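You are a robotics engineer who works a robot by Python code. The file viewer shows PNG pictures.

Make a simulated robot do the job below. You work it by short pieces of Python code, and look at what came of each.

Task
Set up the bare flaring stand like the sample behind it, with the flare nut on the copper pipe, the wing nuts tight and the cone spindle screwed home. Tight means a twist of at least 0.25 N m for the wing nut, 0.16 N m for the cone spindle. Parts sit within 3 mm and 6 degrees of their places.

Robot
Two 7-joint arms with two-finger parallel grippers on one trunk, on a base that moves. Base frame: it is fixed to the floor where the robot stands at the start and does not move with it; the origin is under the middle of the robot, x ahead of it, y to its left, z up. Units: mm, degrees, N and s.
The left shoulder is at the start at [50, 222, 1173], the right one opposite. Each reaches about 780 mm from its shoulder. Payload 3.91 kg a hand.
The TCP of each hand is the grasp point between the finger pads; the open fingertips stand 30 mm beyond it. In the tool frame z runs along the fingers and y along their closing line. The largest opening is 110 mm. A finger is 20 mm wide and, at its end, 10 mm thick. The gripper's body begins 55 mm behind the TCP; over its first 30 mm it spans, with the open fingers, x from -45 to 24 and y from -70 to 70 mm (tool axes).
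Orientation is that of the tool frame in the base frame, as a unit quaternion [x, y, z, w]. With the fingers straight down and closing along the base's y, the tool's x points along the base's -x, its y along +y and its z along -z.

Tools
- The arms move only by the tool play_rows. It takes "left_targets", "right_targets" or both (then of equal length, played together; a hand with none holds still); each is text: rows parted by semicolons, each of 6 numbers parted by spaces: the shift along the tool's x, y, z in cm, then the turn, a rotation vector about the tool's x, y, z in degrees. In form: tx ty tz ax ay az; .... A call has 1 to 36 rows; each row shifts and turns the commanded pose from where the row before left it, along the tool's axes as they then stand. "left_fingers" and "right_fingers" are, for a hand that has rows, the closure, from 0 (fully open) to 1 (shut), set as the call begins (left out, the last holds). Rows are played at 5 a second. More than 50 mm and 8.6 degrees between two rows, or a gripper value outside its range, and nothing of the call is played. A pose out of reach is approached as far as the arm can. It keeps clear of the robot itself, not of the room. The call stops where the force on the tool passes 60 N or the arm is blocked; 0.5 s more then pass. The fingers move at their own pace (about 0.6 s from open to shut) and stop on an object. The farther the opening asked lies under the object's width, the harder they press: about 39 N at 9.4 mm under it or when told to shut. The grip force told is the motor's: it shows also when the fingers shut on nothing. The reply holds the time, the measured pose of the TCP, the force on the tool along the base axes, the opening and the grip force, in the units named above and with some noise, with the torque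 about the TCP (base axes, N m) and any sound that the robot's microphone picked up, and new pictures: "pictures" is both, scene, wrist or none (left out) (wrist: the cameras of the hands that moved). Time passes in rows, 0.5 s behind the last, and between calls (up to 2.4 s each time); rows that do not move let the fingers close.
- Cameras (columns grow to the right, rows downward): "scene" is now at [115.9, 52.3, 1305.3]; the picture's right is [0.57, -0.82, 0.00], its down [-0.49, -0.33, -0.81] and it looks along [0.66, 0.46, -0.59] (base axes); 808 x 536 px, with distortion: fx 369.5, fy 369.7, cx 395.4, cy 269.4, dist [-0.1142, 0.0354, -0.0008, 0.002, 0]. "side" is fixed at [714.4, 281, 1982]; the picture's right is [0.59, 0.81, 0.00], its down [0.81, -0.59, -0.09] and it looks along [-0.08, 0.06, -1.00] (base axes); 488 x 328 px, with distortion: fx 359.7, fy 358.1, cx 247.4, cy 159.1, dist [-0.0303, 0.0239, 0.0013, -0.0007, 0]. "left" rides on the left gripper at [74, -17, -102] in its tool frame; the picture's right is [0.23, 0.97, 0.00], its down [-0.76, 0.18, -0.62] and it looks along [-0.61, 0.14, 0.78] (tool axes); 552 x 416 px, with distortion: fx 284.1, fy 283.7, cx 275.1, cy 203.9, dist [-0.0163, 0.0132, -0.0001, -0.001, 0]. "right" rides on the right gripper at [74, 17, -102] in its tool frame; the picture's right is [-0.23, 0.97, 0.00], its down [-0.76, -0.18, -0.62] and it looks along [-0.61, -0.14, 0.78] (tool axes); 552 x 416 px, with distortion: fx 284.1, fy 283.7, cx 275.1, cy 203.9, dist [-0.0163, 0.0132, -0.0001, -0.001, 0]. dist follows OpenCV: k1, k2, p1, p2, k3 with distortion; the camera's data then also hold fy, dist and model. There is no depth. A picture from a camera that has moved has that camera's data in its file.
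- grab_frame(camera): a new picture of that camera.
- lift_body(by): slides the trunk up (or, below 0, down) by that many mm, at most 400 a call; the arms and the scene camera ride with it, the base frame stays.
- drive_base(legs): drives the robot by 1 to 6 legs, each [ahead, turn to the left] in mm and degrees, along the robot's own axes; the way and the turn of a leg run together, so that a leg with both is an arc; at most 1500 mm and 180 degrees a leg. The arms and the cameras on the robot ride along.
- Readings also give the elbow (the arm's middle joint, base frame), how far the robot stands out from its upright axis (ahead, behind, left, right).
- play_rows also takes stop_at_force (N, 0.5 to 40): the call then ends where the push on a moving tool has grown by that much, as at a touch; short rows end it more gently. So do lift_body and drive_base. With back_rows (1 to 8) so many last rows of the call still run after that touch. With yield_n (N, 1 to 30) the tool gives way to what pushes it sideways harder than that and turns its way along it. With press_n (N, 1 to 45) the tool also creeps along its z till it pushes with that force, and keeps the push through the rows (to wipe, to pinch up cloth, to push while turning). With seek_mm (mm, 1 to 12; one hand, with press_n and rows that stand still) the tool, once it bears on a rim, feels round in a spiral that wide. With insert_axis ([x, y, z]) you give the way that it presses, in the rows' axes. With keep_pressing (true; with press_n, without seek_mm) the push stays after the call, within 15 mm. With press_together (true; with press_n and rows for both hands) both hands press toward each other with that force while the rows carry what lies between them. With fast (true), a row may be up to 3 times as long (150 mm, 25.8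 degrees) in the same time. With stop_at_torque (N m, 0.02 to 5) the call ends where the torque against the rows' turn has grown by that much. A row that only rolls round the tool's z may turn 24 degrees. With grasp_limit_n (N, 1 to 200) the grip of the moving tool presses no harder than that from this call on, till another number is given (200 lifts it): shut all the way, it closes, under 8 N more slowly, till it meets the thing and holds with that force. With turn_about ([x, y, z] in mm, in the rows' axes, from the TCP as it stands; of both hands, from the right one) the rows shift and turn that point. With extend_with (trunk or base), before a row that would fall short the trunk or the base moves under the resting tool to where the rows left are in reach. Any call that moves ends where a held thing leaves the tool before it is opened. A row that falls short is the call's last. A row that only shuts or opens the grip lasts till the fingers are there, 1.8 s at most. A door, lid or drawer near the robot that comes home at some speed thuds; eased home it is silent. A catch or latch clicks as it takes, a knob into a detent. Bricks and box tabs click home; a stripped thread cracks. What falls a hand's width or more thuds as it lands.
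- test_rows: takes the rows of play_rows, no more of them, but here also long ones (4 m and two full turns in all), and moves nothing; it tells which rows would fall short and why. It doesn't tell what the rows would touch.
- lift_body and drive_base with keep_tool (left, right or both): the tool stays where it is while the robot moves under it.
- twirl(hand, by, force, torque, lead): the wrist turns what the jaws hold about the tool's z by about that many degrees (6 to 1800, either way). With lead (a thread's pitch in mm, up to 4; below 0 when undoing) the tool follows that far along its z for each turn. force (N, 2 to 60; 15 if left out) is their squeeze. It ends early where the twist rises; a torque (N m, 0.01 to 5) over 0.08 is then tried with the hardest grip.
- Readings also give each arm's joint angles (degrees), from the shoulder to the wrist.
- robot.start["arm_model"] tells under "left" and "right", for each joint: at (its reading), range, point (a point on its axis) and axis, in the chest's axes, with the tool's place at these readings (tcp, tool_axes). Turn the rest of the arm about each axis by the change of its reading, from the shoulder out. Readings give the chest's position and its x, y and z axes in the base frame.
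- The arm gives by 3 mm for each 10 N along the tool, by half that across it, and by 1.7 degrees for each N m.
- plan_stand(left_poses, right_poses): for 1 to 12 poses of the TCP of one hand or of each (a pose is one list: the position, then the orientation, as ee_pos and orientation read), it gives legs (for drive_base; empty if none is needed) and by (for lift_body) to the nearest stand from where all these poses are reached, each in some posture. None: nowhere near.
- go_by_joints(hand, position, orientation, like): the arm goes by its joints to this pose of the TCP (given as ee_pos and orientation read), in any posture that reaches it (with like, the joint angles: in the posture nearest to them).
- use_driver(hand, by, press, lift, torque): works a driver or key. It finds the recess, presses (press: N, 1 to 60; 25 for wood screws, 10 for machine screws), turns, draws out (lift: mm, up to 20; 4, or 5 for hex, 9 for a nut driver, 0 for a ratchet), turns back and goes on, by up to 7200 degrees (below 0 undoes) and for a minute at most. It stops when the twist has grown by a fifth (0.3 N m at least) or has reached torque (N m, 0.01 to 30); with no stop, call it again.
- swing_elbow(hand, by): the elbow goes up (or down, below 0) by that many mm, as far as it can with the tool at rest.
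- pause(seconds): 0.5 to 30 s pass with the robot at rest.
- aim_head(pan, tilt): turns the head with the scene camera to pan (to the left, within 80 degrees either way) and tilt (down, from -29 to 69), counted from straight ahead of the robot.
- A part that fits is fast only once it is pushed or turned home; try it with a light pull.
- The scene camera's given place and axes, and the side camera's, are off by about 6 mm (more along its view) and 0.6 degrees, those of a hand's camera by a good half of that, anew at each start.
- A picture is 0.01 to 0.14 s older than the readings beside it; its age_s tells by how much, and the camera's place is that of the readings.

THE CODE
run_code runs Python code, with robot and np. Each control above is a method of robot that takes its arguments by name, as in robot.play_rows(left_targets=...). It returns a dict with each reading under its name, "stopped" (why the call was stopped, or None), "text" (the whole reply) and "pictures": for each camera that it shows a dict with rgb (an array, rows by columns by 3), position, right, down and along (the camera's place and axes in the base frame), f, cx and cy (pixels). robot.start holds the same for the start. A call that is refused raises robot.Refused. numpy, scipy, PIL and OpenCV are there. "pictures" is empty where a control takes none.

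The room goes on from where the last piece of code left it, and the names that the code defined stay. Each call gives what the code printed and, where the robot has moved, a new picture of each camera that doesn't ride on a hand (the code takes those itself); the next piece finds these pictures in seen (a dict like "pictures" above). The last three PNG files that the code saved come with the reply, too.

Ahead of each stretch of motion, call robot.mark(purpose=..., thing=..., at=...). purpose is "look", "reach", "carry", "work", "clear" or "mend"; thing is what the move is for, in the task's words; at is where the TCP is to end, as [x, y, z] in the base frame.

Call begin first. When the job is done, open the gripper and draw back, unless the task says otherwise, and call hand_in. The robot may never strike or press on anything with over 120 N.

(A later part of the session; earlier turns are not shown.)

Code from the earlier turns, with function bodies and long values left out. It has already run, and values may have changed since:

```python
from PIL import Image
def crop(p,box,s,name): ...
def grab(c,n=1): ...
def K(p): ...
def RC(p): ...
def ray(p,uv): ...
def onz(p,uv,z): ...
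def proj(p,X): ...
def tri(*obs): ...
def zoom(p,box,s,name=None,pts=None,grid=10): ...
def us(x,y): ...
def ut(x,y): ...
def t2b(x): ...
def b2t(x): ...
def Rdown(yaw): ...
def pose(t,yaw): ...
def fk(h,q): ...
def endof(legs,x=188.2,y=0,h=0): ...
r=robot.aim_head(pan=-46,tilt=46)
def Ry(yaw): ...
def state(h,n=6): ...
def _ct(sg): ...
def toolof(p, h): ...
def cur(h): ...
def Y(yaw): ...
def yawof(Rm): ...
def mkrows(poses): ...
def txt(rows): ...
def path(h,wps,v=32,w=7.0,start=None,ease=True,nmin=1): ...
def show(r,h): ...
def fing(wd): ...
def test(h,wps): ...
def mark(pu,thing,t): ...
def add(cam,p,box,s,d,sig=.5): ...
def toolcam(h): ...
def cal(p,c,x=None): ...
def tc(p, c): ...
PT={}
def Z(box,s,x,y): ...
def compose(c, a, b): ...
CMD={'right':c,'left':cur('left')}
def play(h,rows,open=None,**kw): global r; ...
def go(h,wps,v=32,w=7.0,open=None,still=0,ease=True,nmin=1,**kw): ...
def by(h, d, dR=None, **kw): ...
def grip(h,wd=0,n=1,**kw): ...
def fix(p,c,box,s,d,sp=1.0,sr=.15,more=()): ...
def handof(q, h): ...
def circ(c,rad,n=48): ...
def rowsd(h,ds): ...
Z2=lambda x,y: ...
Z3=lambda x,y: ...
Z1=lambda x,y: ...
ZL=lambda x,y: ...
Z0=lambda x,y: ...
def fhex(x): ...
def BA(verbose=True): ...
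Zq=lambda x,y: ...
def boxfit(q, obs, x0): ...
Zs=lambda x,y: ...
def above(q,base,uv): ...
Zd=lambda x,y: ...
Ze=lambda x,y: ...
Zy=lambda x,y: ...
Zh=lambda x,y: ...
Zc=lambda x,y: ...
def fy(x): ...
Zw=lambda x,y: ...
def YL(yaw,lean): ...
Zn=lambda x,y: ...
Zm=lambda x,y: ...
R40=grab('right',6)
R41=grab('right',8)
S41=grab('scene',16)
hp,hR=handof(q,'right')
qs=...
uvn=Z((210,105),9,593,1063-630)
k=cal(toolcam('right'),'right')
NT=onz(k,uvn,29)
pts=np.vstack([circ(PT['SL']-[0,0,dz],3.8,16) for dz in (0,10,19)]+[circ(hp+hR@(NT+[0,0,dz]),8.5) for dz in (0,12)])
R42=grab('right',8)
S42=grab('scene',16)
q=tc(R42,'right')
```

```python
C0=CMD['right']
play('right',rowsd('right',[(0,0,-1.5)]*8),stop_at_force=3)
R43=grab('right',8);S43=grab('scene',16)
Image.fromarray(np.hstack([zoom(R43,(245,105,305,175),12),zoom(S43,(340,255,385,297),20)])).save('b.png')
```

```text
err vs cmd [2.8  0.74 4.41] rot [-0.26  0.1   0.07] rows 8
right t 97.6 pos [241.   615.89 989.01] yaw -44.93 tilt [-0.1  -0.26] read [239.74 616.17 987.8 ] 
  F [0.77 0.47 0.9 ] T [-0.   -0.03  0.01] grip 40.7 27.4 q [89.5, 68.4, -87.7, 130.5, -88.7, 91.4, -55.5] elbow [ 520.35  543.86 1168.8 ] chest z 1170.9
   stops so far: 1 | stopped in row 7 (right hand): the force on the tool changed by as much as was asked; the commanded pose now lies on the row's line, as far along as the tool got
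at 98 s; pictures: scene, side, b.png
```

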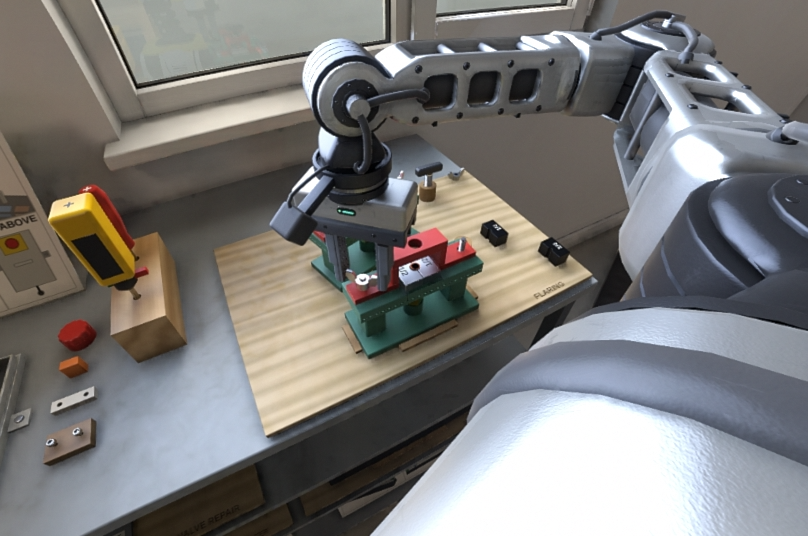

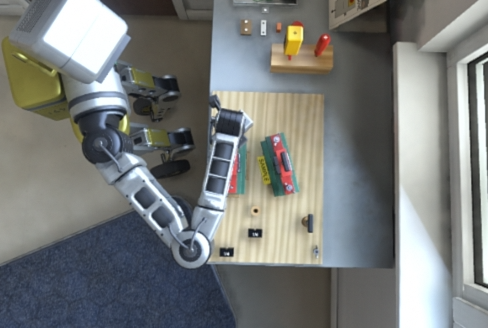

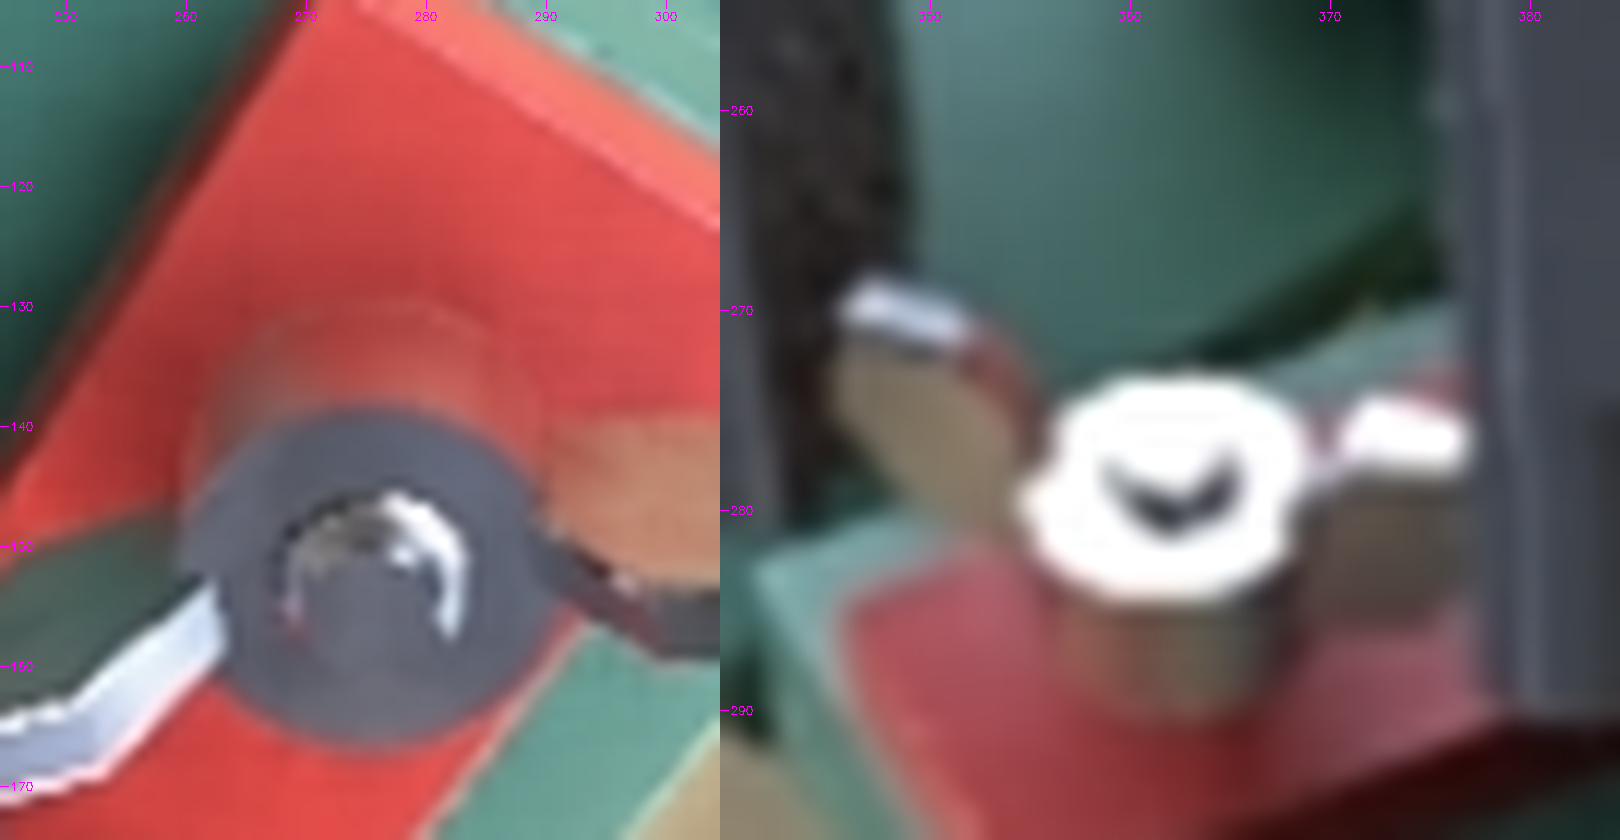

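```python
mark('work','wing nut',(239.2,613.8,980))
def roll(a,n): return [[0,0,0,0,0,a/n]]*n
play('right',[[0,0,0.09,0,0,6]]+roll(84,5),stop_at_torque=0.3)
R44=grab('right',6);S44=grab('scene',10)
Image.fromarray(np.hstack([zoom(R44,(180,80,380,240),5),zoom(S44,(325,240,405,320),10)])).save('b.png')
```

```text
err vs cmd [-0.95 -1.72 -0.2 ] rot [0.06 0.07 0.3 ] rows 6
right t 99.2 pos [240.05 614.16 987.91] yaw -134.63 tilt [-0.17 -0.2 ] read [240.78 612.18 988.7 ] 
  F [ 0.32 -4.04  1.8 ] T [-0.   -0.06  0.08] grip 40.7 26.6 q [88.4, 68.5, -86.6, 131.0, -89.0, 91.7, 34.5] elbow [ 518.28  541.13 1169.4 ] chest z 1170.9
   stops so far: 1
at 99 s; pictures: scene, side, b.png
```

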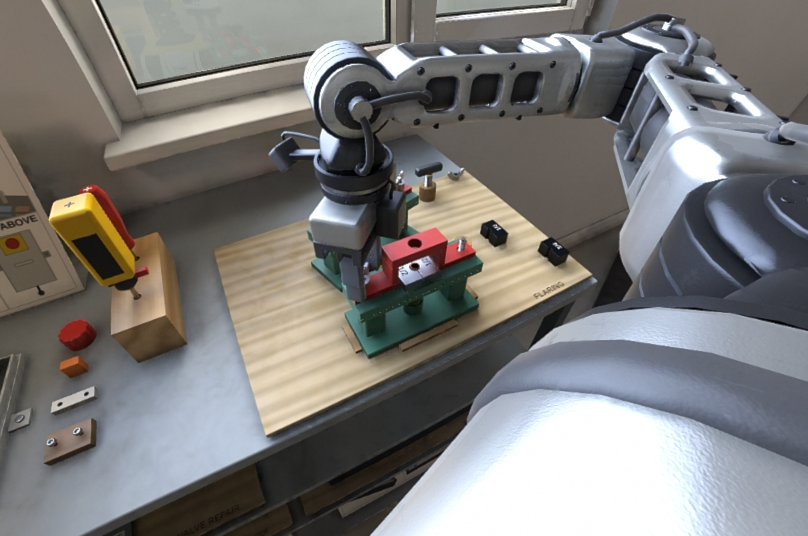

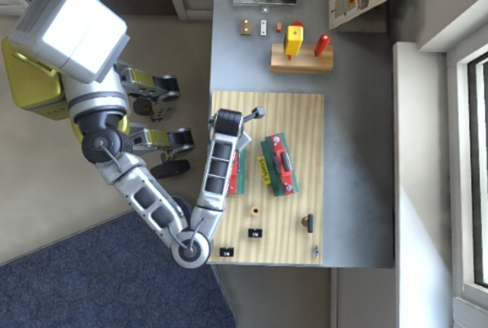

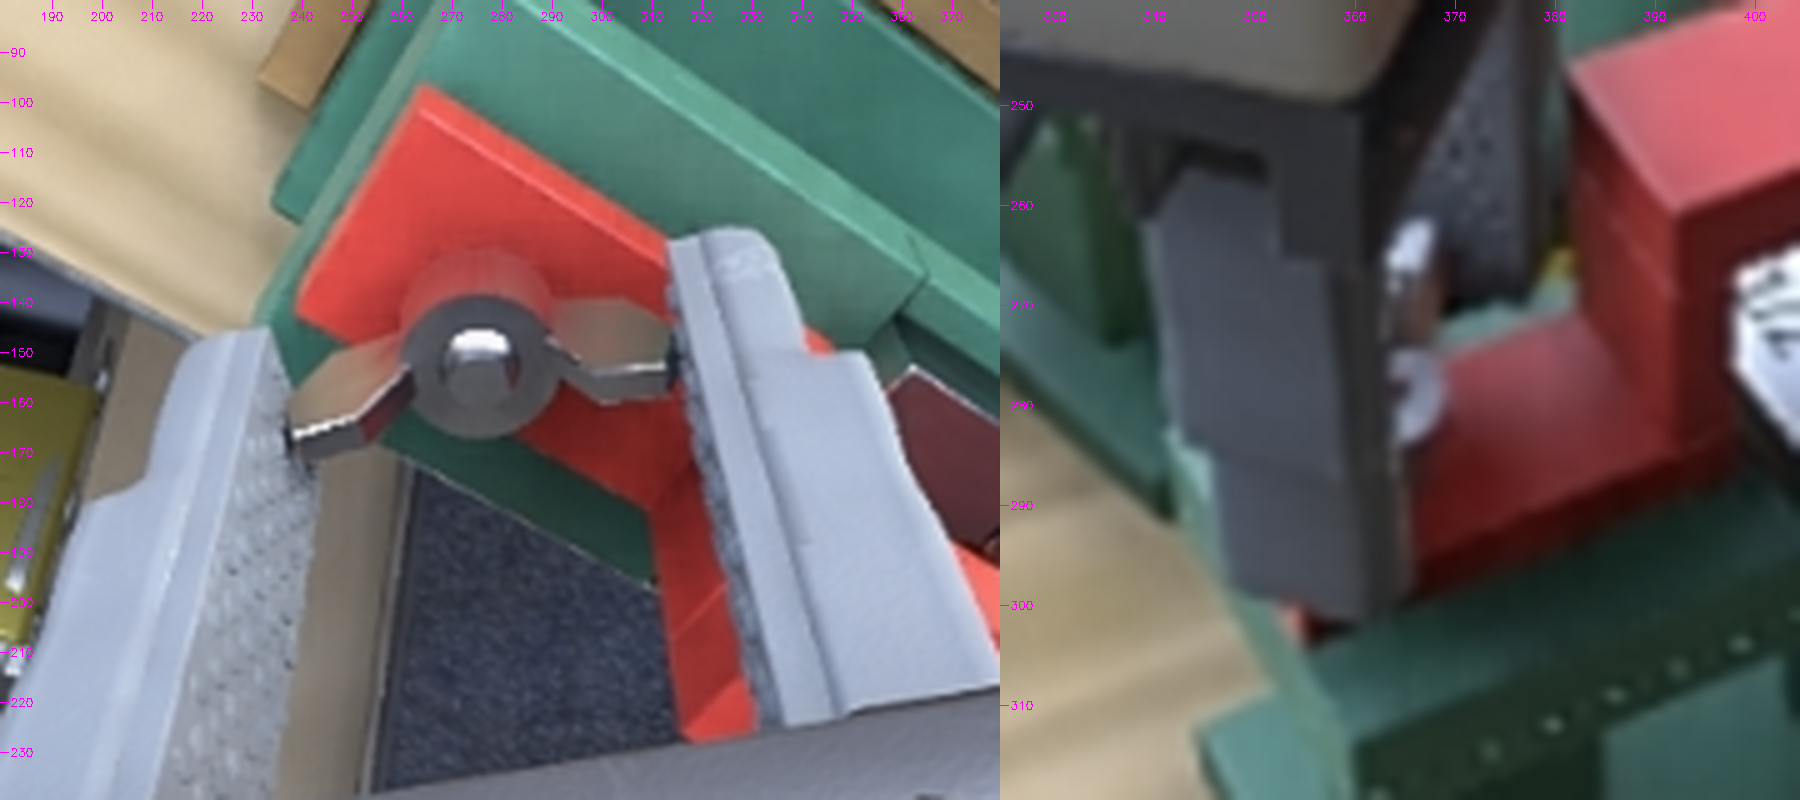

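```python
rows=rowsd('right',[(0,-0.6,0.5),(0,0,0)])+roll(-90,4)+[[0,0,0.45,0,0,0],[0,0,0.3,0,0,0]]
play('right',rows,open=48.5)
R45=grab('right',6)
q=tc(R45,'right')
zoom(R45,(100,0,460,250),4,'a.png',pts=proj(q,[PT[k] for k in ['SL','SR','TFR','TNR','TFL','TNL','BNL','BFL','BNR']]))
```

```text
err vs cmd [-0.88 -1.43  0.34] rot [ 0.12  0.12 -0.15] rows 8
right t 102.2 pos [240.11 613.81 981.45] yaw -45.08 tilt [-0.22 -0.14] read [237.91 613.63 981.  ] 
  F [-0.45 -0.73  0.5 ] T [-0.02 -0.01 -0.01] grip 48.5 0.1 q [87.2, 68.4, -86.7, 130.9, -90.2, 91.0, -55.0] elbow [ 518.99  545.46 1165.7 ] chest z 1172.4
   stops so far: 1
at 102 s; pictures: scene, side, a.png
```

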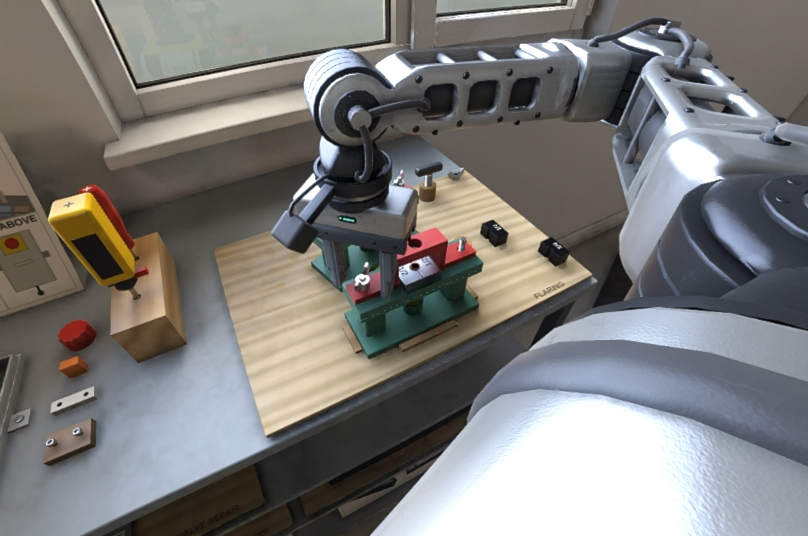

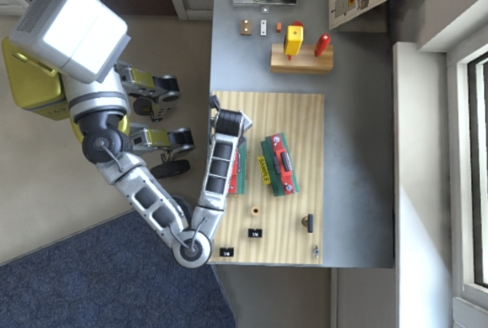

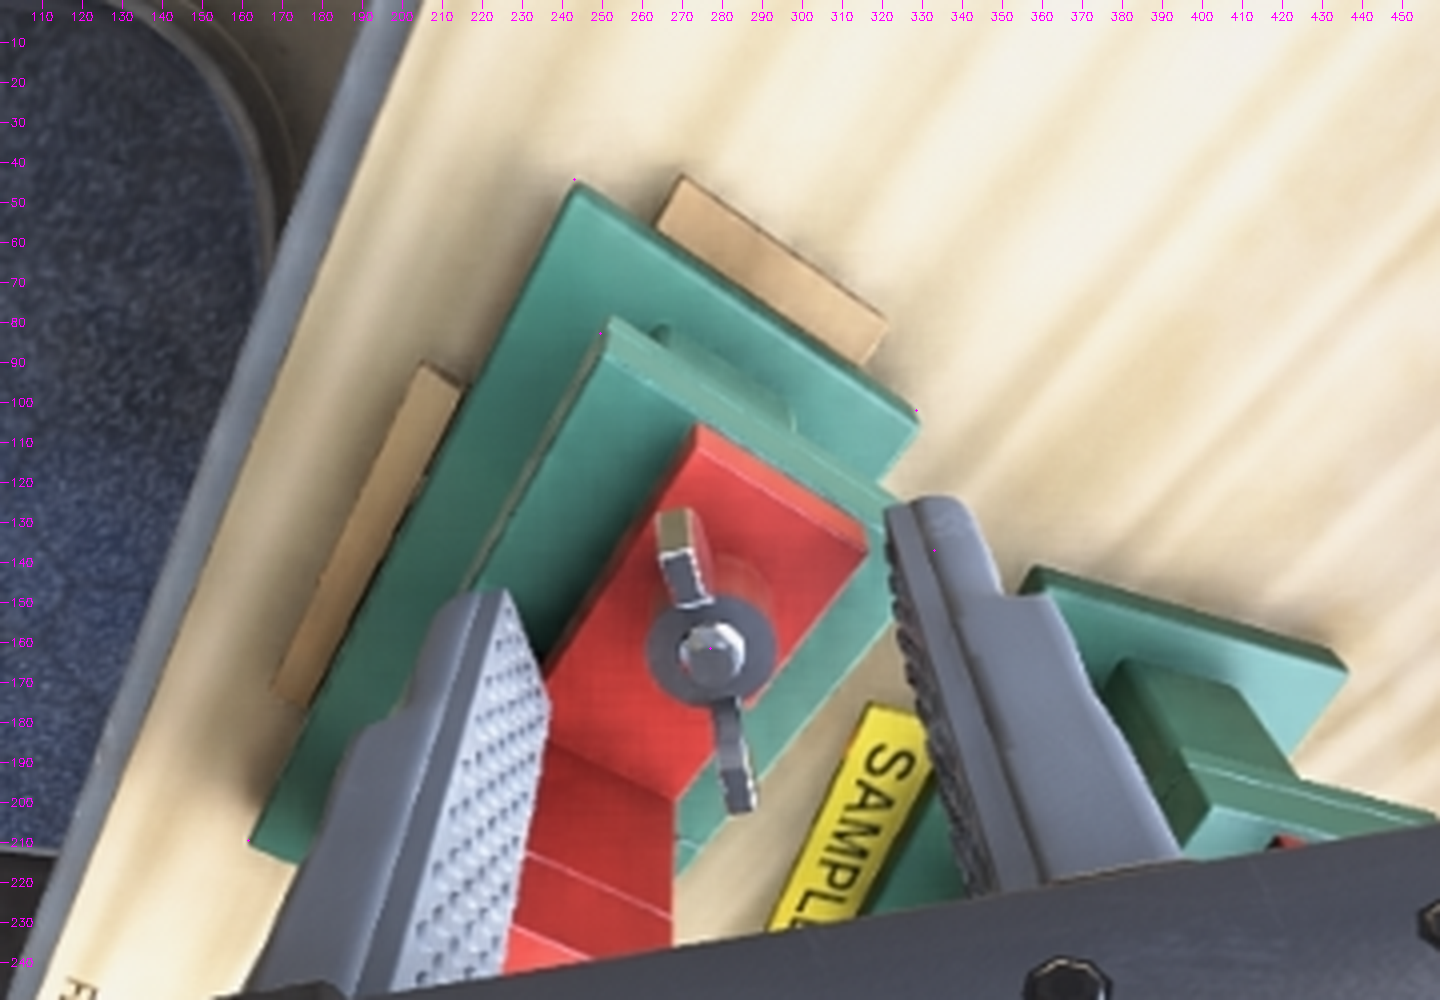

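```python
grip('right',0,n=1,grasp_limit_n=200)
play('right',[[0,0,0.06,0,0,8]]+roll(172,8),stop_at_torque=0.3)
R46=grab('right',6);S46=grab('scene',10)
Image.fromarray(np.hstack([zoom(R46,(180,80,380,240),5),zoom(S46,(325,240,405,320),10)])).save('b.png')
```

```text
err vs cmd [-1.27 -0.99  0.3 ] rot [ 0.17  0.2  -0.13] rows 1
right t 102.8 pos [239.72 614.26 981.41] yaw -45.06 tilt [-0.29 -0.09] read [237.97 613.05 981.  ] 
  F [-1.68  1.86  0.  ] T [0.04 0.01 0.03] grip 15.8 38.8 q [87.2, 68.3, -86.7, 130.9, -90.2, 90.9, -55.0] elbow [ 518.66  544.58 1168.1 ] chest z 1172.4
   stops so far: 1
err vs cmd [-2.84 -1.09  0.77] rot [ 0.43  0.08 -0.08] rows 9
right t 105.0 pos [238.14 614.15 981.28] yaw 134.99 tilt [-0.18  0.17] read [237.83 613.57 980.  ] 
  F [-0.88  1.97  2.3 ] T [-0.01  0.    0.05] grip 15.8 38.8 q [87.1, 68.3, -86.8, 131.1, -90.7, 90.8, 125.3] elbow [ 518.66  544.58 1168.1 ] chest z 1172.6
   stops so far: 1
at 105 s; pictures: scene, side, b.png
```

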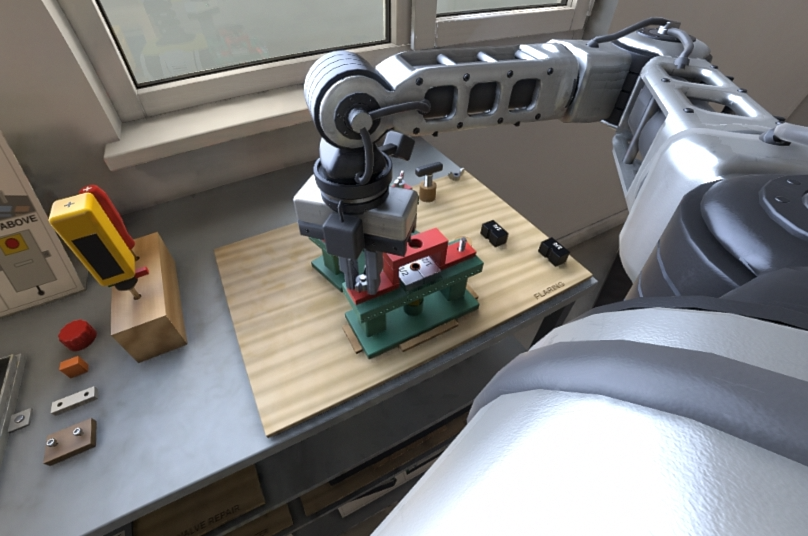

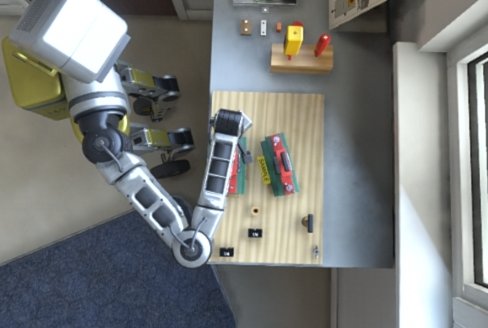

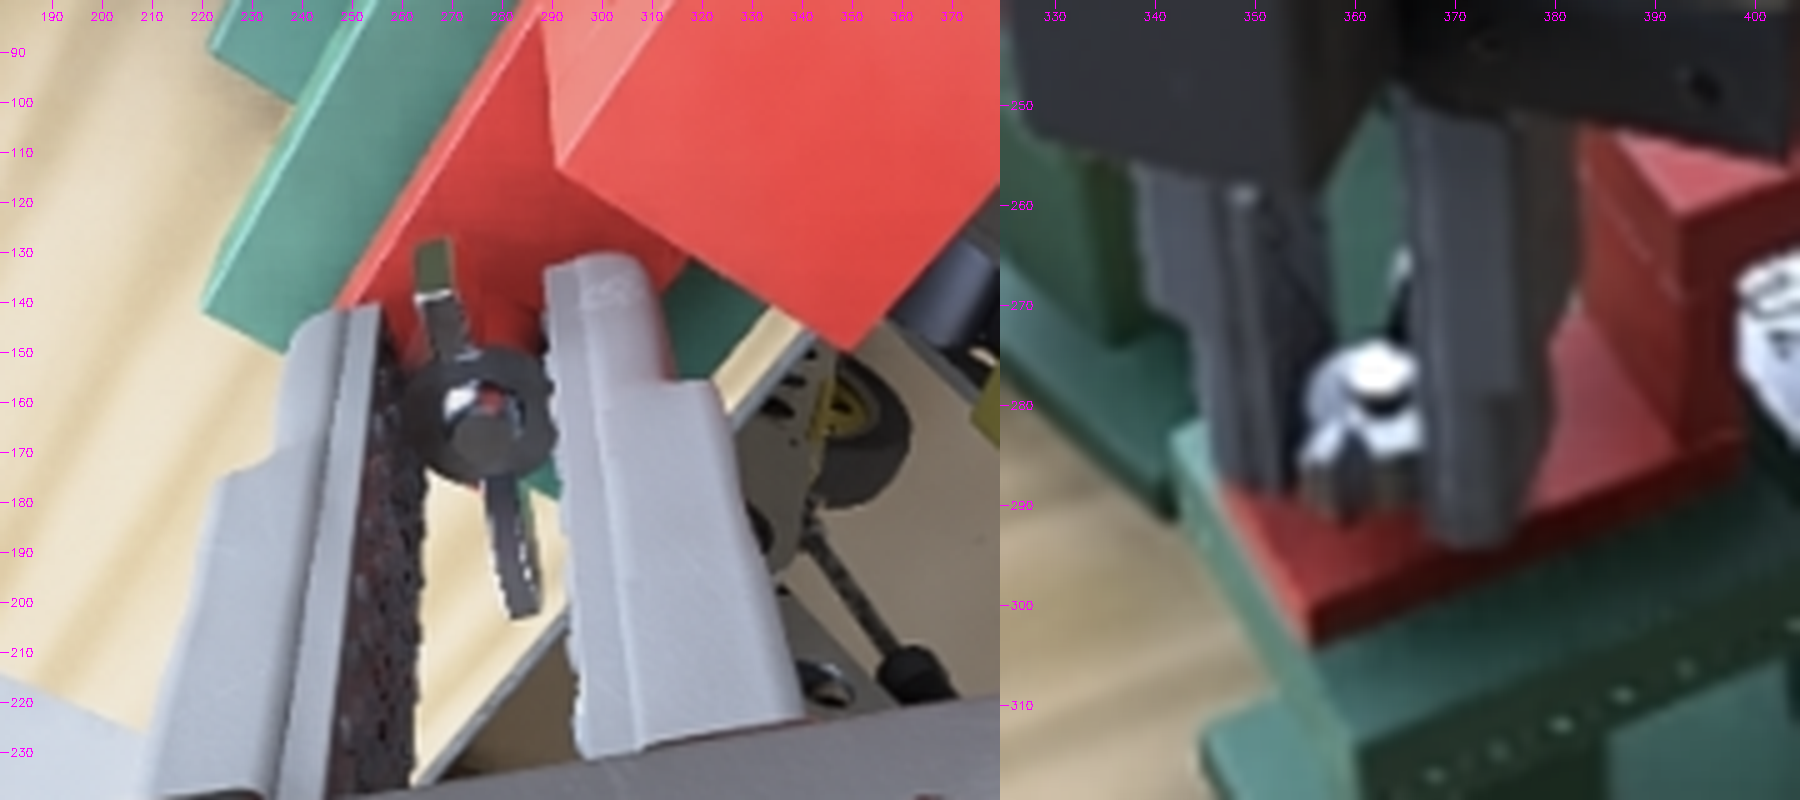

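```python
import io,contextlib
def brief(tag):
    h='right';ls=r['text'].split('\n');i=[k for k,l in enumerate(ls) if l.startswith('head pan')][0]
    print(tag,'t',r['clock'],'pos',cur(h)[0],'q7',r['right_joint angles'][6],'F',b2t(r['right_wrist_force']),'Tz',r['right_ft_torque'][2],'w',r['right_grip_width'],'|'.join(ls[i+2:]))
def qplay(*a,**k):
    with contextlib.redirect_stdout(io.StringIO()): return play(*a,**k)
def regrip(back=180,lift=25,dz=0.,opening=23,shift=(0,0,0)):
    n=int(np.ceil(abs(back-16)/23.5))
    rows=rowsd('right',[shift])+[[0,0,-lift*.05,0,0,0],[0,0,-lift*.05,0,0,-8]]+roll(-(back-16),n)+[[0,0,(lift+dz)*.06,0,0,-8],[0,0,(lift+dz)*.04,0,0,0]]
    qplay('right',rows,open=opening)
    if r['stopped']: brief('STOP');return False
    qplay('right',[[0]*6],open=0);brief('grip');return True
def stroke(a=180,step=21.5,adv=.6,tq=.3):
    qplay('right',[[0,0,adv/10,0,0,8]]+roll(a-8,int(np.ceil((a-8)/step))),stop_at_torque=tq);brief('turn')
    return not r['stopped'] and abs(r['right_ft_torque'][2])<.2
ims=[]
for i in range(3):
    if not regrip(dz=-0.5,shift=(-.2,.3,0) if i==0 else (0,0,0)) or not 14<r['right_grip_width']<18: break
    ims.append(zoom(grab('right',4),(235,115,315,215),4))
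    ok=stroke()
    ims.append(zoom(grab('right',4),(235,115,315,215),4))
    if not ok: break
Image.fromarray(np.vstack([np.hstack(ims[0::2]),np.hstack(ims[1::2])])).save('a.png')
S47=grab('scene',12);zoom(S47,(325,240,405,320),10,'b.png');
```

```text
grip t 108.6 pos [238.87 615.07 980.4 ] q7 -55.2 F [-1.34  0.11  0.  ] Tz -0.01 w 15.7 
turn t 110.8 pos [236.53 613.52 980.52] q7 125.0 F [-2.4  -3.61 -0.3 ] Tz 0.04 w 15.7 
grip t 114.9 pos [238.3  612.3  981.77] q7 -54.8 F [-0.91  1.19  0.8 ] Tz 0.01 w 16.1 
turn t 117.2 pos [238.52 614.77 981.88] q7 125.1 F [-2.32 -1.41  1.8 ] Tz 0.07 w 16.1 
grip t 120.9 pos [238.38 613.23 982.31] q7 -55.1 F [-1.83  1.24  0.3 ] Tz 0.05 w 15.7 
turn t 123.2 pos [237.31 612.73 980.74] q7 125.2 F [-4.69 -4.23  0.9 ] Tz 0.03 w 15.5
at 123 s; pictures: scene, side, a.png, b.png
```

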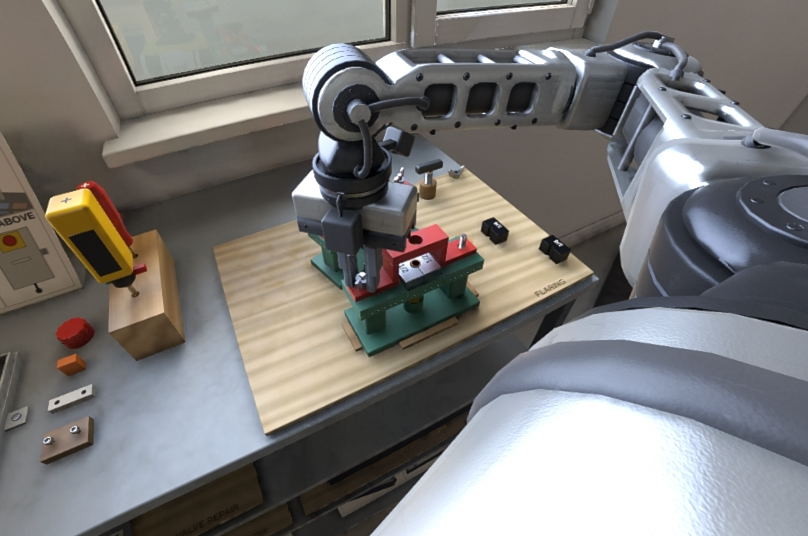

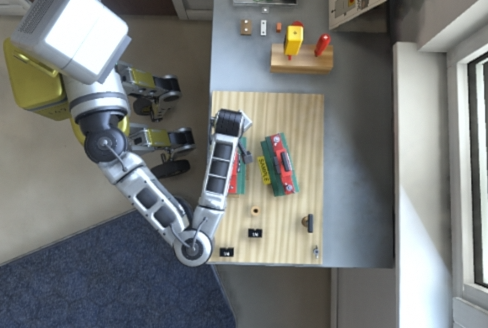

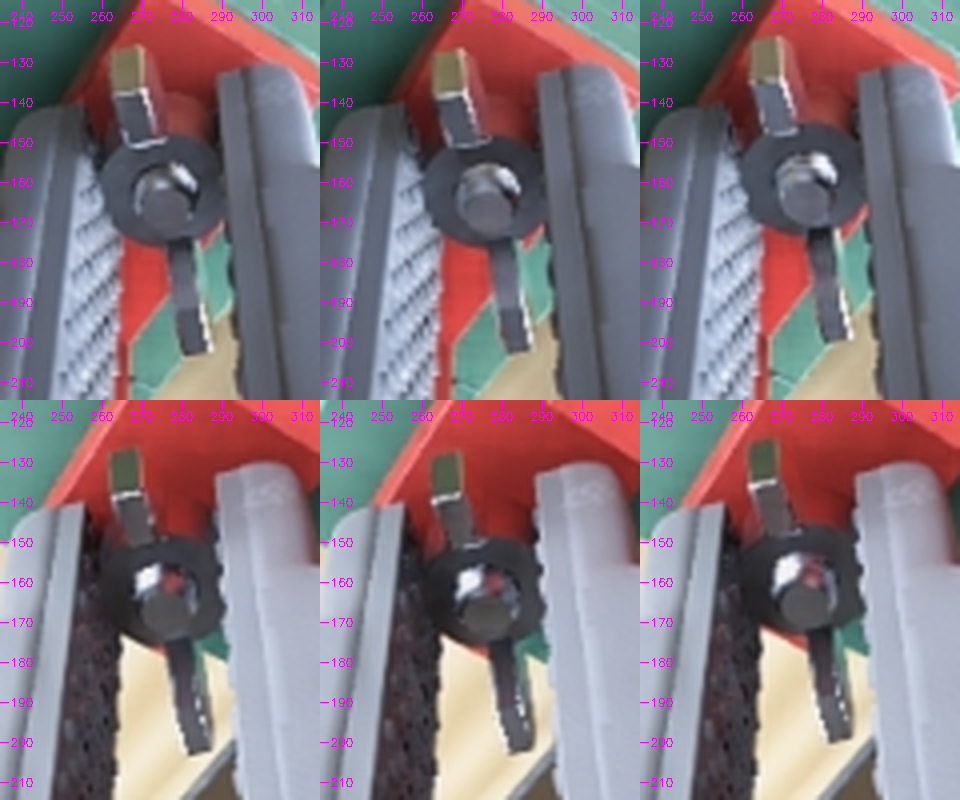

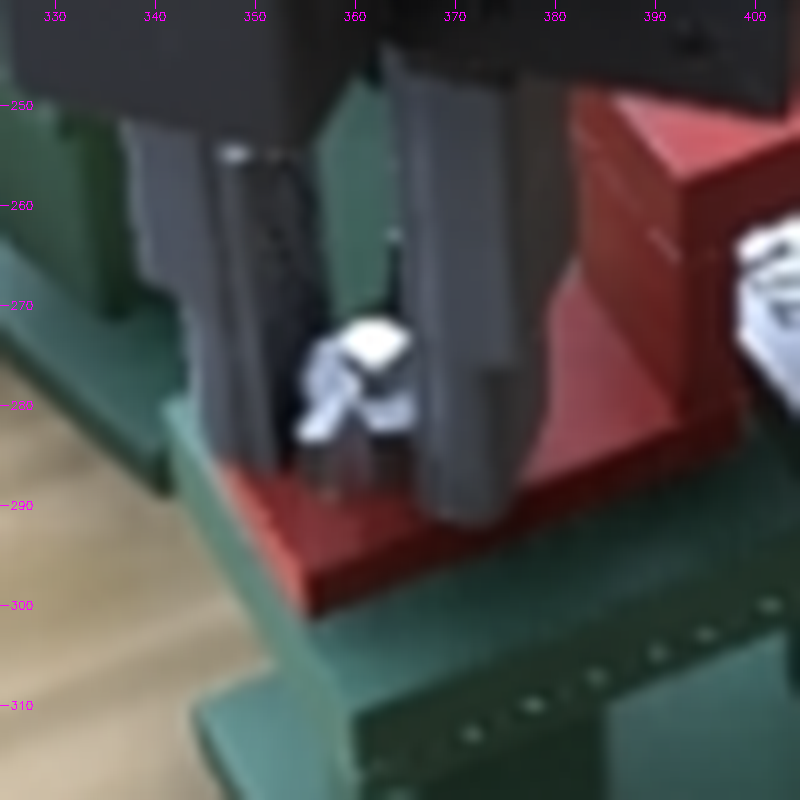

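```python
ims=[]
for i in range(4):
    if not regrip(lift=23,dz=-0.3,shift=(-.3,-.1,0) if i==0 else (0,0,0)) or not 14<r['right_grip_width']<18: break
    ims.append(zoom(grab('right',4),(235,115,315,215),4))
    ok=stroke(step=16)
    ims.append(zoom(grab('right',4),(235,115,315,215),4))
    if not ok: break
print(r['text'])
Image.fromarray(np.vstack([np.hstack(ims[0::2]),np.hstack(ims[1::2])])).save('a.png')
S47=grab('scene',12);zoom(S47,(325,235,405,315),10,'b.png');
```

```text
grip t 127.2 pos [238.4  613.89 979.79] q7 -55.2 F [ 0.8  -0.39  0.4 ] Tz 0.0 w 15.7 
turn t 130.0 pos [238.22 613.08 980.63] q7 125.1 F [-2.63 -3.15 -0.1 ] Tz 0.07 w 15.7 
grip t 133.6 pos [239.36 613.96 980.68] q7 -55.3 F [ 1.84 -1.74  0.3 ] Tz 0.02 w 15.8 
turn t 136.6 pos [237.45 612.34 980.25] q7 124.9 F [-2.41 -2.61  0.1 ] Tz 0.03 w 15.6 
grip t 140.2 pos [238.14 614.44 979.21] q7 -54.8 F [ 1.02 -3.63 -0.2 ] Tz 0.01 w 15.9 
turn t 143.5 pos [237.55 614.14 978.86] q7 125.2 F [-0.04  0.22 -2.1 ] Tz -0.04 w 15.9 
grip t 147.8 pos [239.35 613.63 979.38] q7 -55.2 F [ 2.98 -3.39  0.  ] Tz 0.01 w 15.9 
turn t 150.4 pos [238.61 614.87 979.45] q7 83.1 F [-0.47  0.77  0.4 ] Tz -0.21 w 14.9 stopped in row 11 (right hand): the torque grew by the amount asked; the commanded pose is now the measured one
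clock: 150.4
left_ee_pos: [-4.5, 572.5, 1133.7]
left_orientation: [-0.573, 0.819, 0.0, 0.0]
left_wrist_force: [-0.8, 0.6, 0.3]
left_ft_torque: [0.03, -0.03, 0.03]
left_grip_width: 110.0
left_grip_force: 0.0
left_joint angles: [-6.4, 118.5, 19.3, 109.5, 120.5, -90.8, 26.2]
left_elbow: [-198.2, 360.9, 1309.5]
right_ee_pos: [563.3, 342.0, 978.7]
right_orientation: [0.908, 0.418, 0.0, -0.002]
right_wrist_force: [0.1, 0.9, 0.4]
right_ft_torque: [-0.01, -0.02, -0.21]
right_grip_width: 14.9
right_grip_force: 38.9
right_joint angles: [71.7, 66.9, -68.8, 130.9, -92.6, 97.6, 83.1]
right_elbow: [740.5, 117.6, 1130.6]
right joints allow a turn about the tool's z of: [90.0, -250.0]
trunk travel left (down, up): [-407.0, 75.0]
robot x, y, heading: [222.7, 118.0, 70.3]
stands out: [418.0, 293.0, 553.0, 554.0]
chest position: [220.5, 115.7, 1165.4]
chest axes: [[0.3425, 0.9395, -0.0001], [-0.9395, 0.3425, 0.0], [0.0, 0.0001, 1.0]]
head pan, tilt: [-46.0, 46.0]
stops so far: 1
stopped in row 11 (right hand): the torque grew by the amount asked; the commanded pose is now the measured one
at 150 s; pictures: scene, side, a.png, b.png
```

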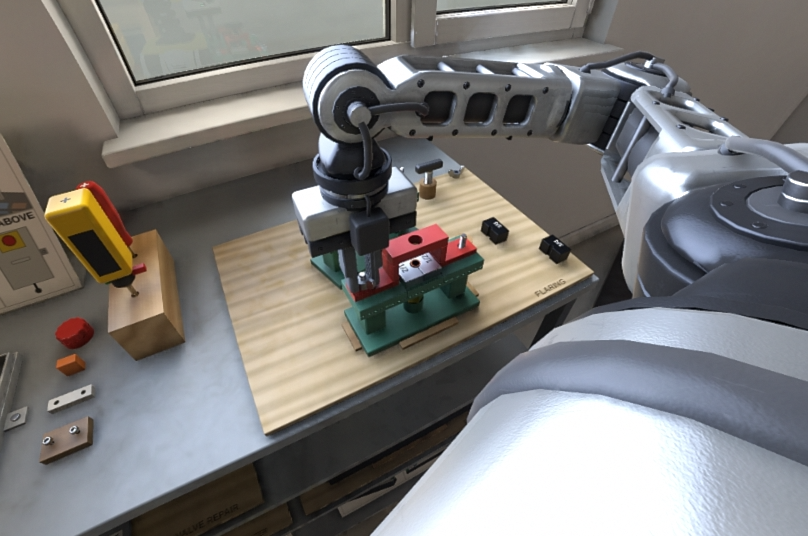

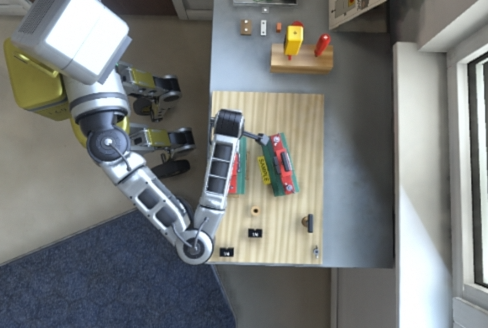

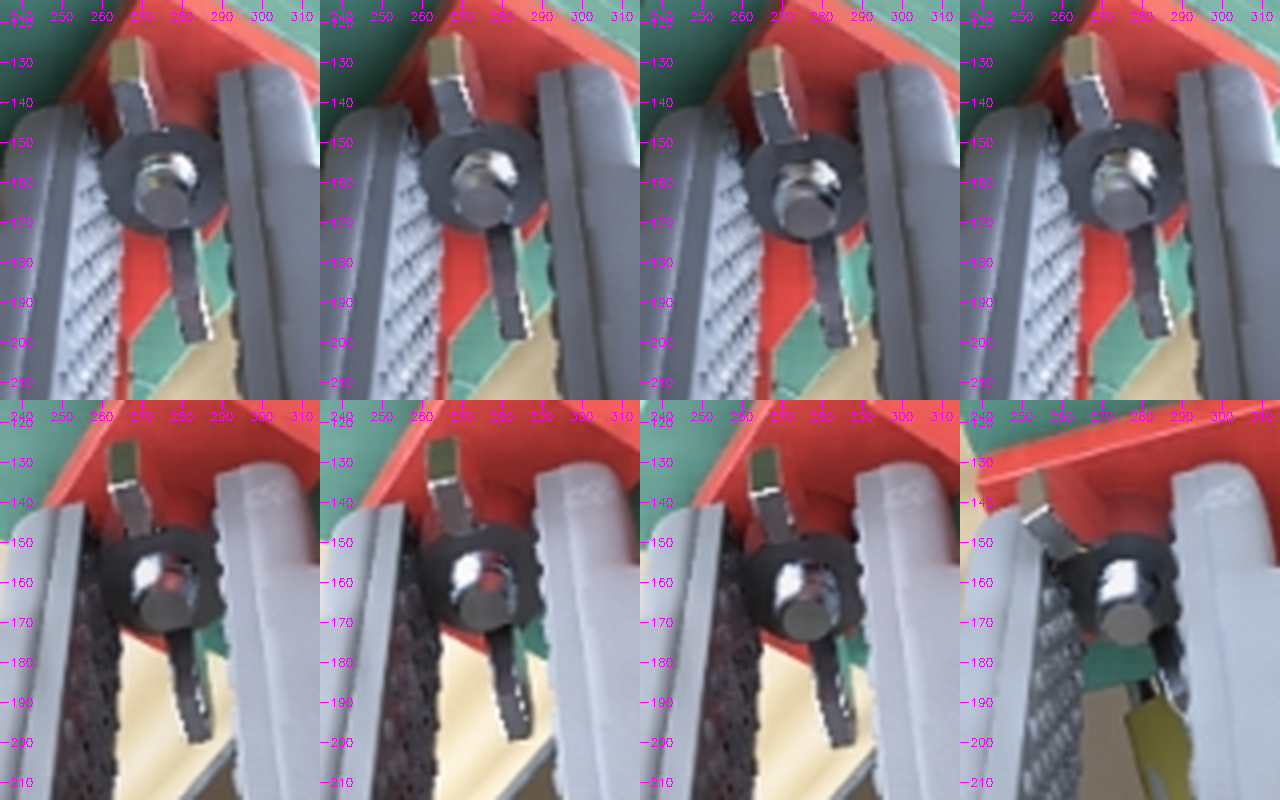

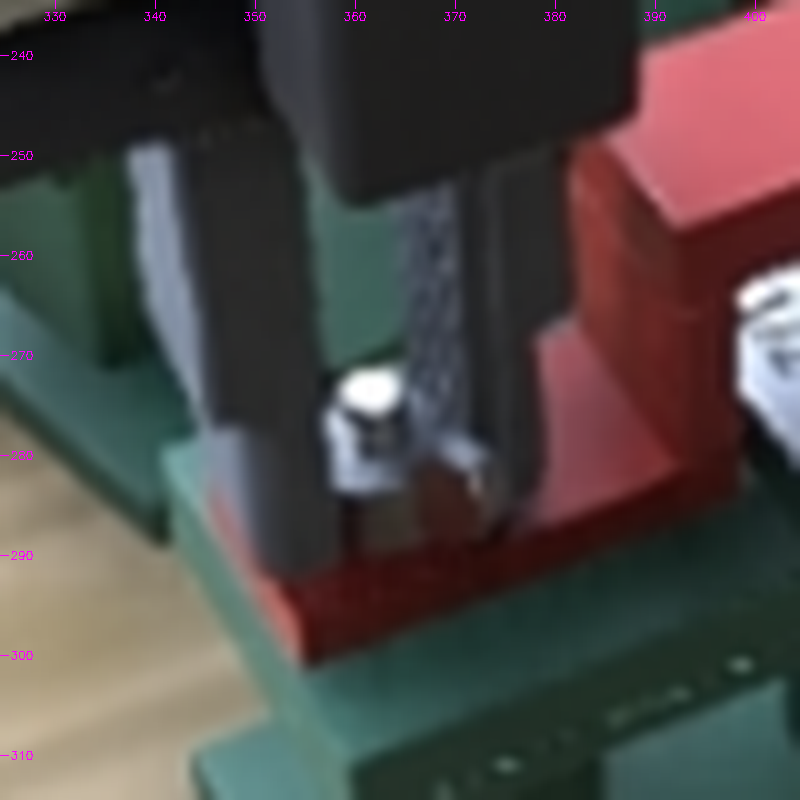

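```python
def snug(target,maxdeg=45,first=3.):
    tot=0;T=r['right_ft_torque'][2];st=first
    while tot<maxdeg:
        qplay('right',roll(st,1)+[[0]*6]);tot+=st;T2=r['right_ft_torque'][2];brief('snug %.1f'%tot)
        if T2>=target or r['stopped']: break
        k=max((T2-T)/st,.02);st=float(np.clip((target+.04-T2)/k,.7,4));T=T2
    return tot
a0=zoom(grab('right',4),(215,100,335,220),6)
snug(.42)
Image.fromarray(np.hstack([a0,zoom(grab('right',4),(215,100,335,220),6)])).save('a.png')
```

```text
snug 3.0 t 150.9 pos [238.95 613.84 979.35] q7 85.1 F [0.84 0.39 0.2 ] Tz 0.22 w 14.9 
snug 4.7 t 151.4 pos [238.13 613.04 978.51] q7 86.7 F [-0.4  0.2  0.3] Tz 0.26 w 14.9 
snug 8.7 t 152.0 pos [239.59 615.11 978.02] q7 90.7 F [-0.24 -0.18  0.4 ] Tz 0.44 w 15.1
at 152 s; pictures: scene, side, a.png
```

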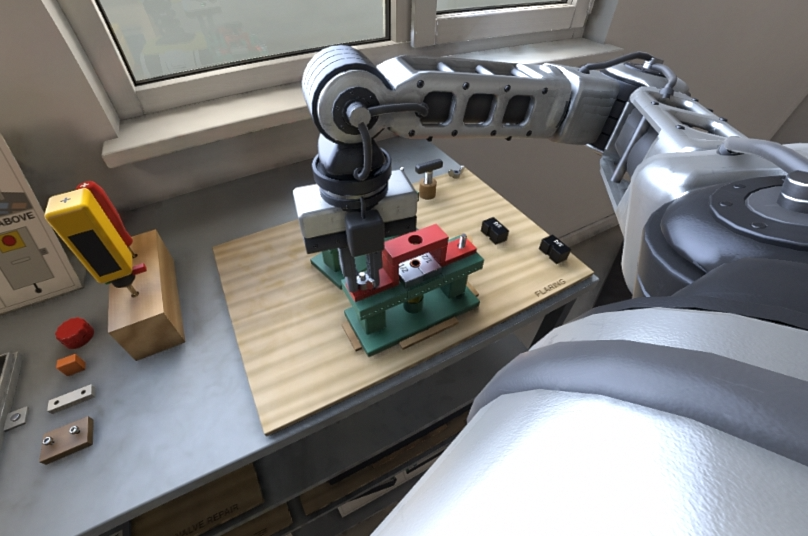

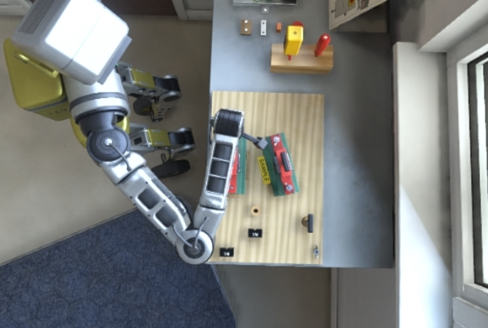

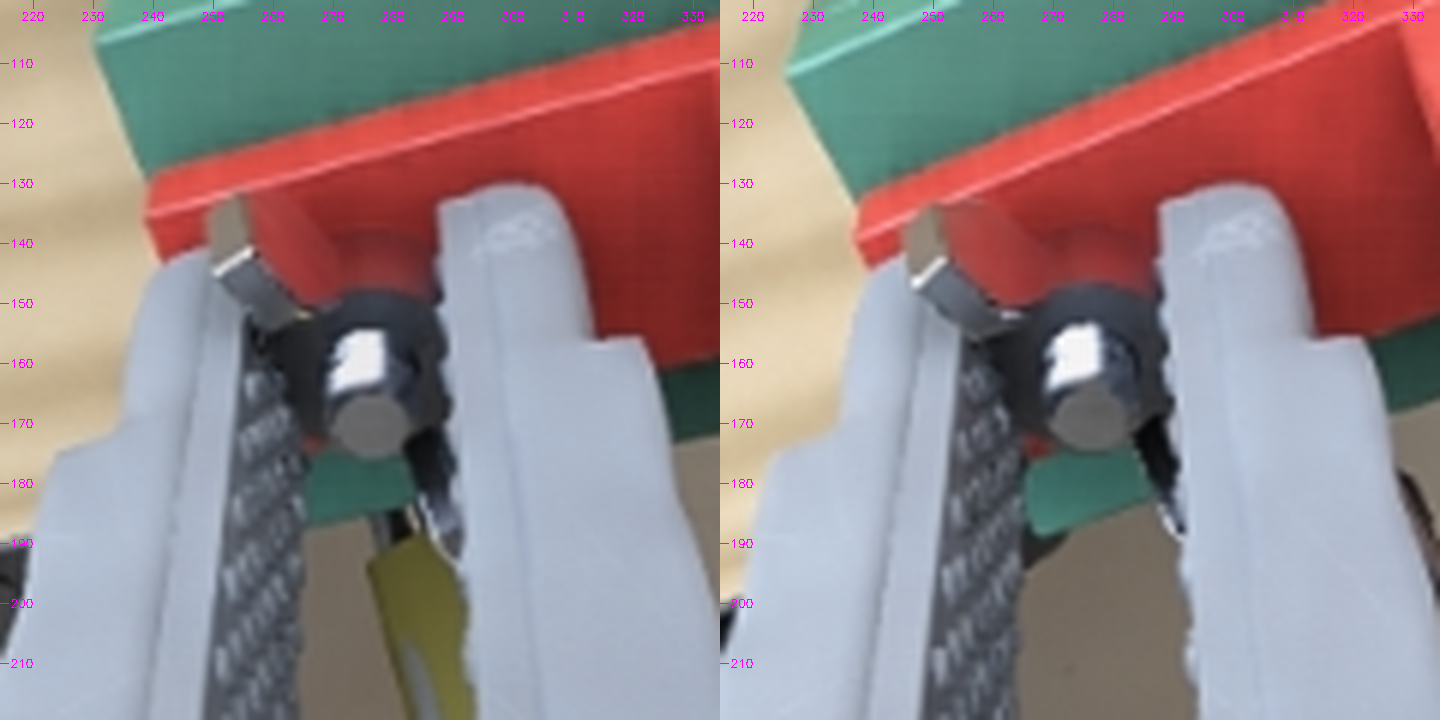

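```python
mark('clear','wing nut',(239,614,1030))
grip('right',25,n=1)
p0=CMD['right'][0];print(CMD['right'][0],yawof(CMD['right'][1]))
go('right',[((p0[0],p0[1],1022),None)],v=24,ease=False)
R48=grab('right',8)
mark('reach','wing nut',(572.3,872.2,887))
test('right',[((440,690,1032),YL(-183,4)),((560,845,985),YL(-180,11)),((572,871,918),YL(-180,12)),((572,872,887),YL(-180,12))])
go('right',[((275,622,1038),YL(-189,0)),((440,690,1032),YL(-183,4)),((560,845,985),YL(-180,11)),((572,870,918),YL(-180,12))],v=34,open=52,still=1)
R49=grab('right',8);S49=grab('scene',12)
q=tc(R49,'right')
zoom(R48,(180,40,400,200),5,'a.png')
zoom(R49,(210,80,340,170),10,'b.png',pts=proj(q,[[572.3,877.5,859.2]]))
zoom(S49,(300,150,520,330),6,'c.png')
```

```text
err vs cmd [ 0.02 -0.36 -1.22] rot [ 0.   -0.12  0.8 ] rows 1
right t 152.5 pos [238.63 614.5  978.22] yaw 168.91 tilt [-0.05  0.17] read [238.5  613.84 978.7 ] 
  F [-0.34 -0.38  0.1 ] T [-0.01  0.02  0.  ] grip 25.2 0.0 q [71.6, 66.7, -68.6, 131.0, -92.8, 98.0, 91.3] elbow [ 514.34  546.93 1130.4 ] chest z 1165.4
   stops so far: 1
[238.61 614.87 979.45] 168.117689518269
err vs cmd [-1.46 -1.93  0.78] rot [ 0.1  -0.15  0.68] rows 2
right t 153.4 pos [ 237.15  612.94 1022.78] yaw 168.79 tilt [-0.03  0.27] read [ 235.68  614.57 1023.7 ] 
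  F [-0.34 -0.38  0.8 ] T [ 0.02 -0.01 -0.03] grip 25.2 0.2 q [76.4, 65.6, -65.4, 130.2, -86.6, 102.8, 92.4] elbow [ 509.88  552.08 1147.3 ] chest z 1172.3
   stops so far: 1
every row is in reach
err vs cmd [-3.9   1.7  -0.95] rot [-0.14 -0.07  0.67] rows 17
right t 157.0 pos [568.1  871.7  917.05] yaw -179.32 tilt [-0.07 11.77] read [567.33 871.45 916.4 ] 
  F [ 0.7  -0.09  0.5 ] T [0.02 0.   0.  ] grip 52.0 0.1 q [68.0, 64.1, -65.1, 40.1, -97.9, 74.1, -9.3] elbow [ 505.62  551.71 1128.  ] chest z 1173.6
   stops so far: 1
at 157 s; pictures: scene, side, a.png, b.png, c.png
```

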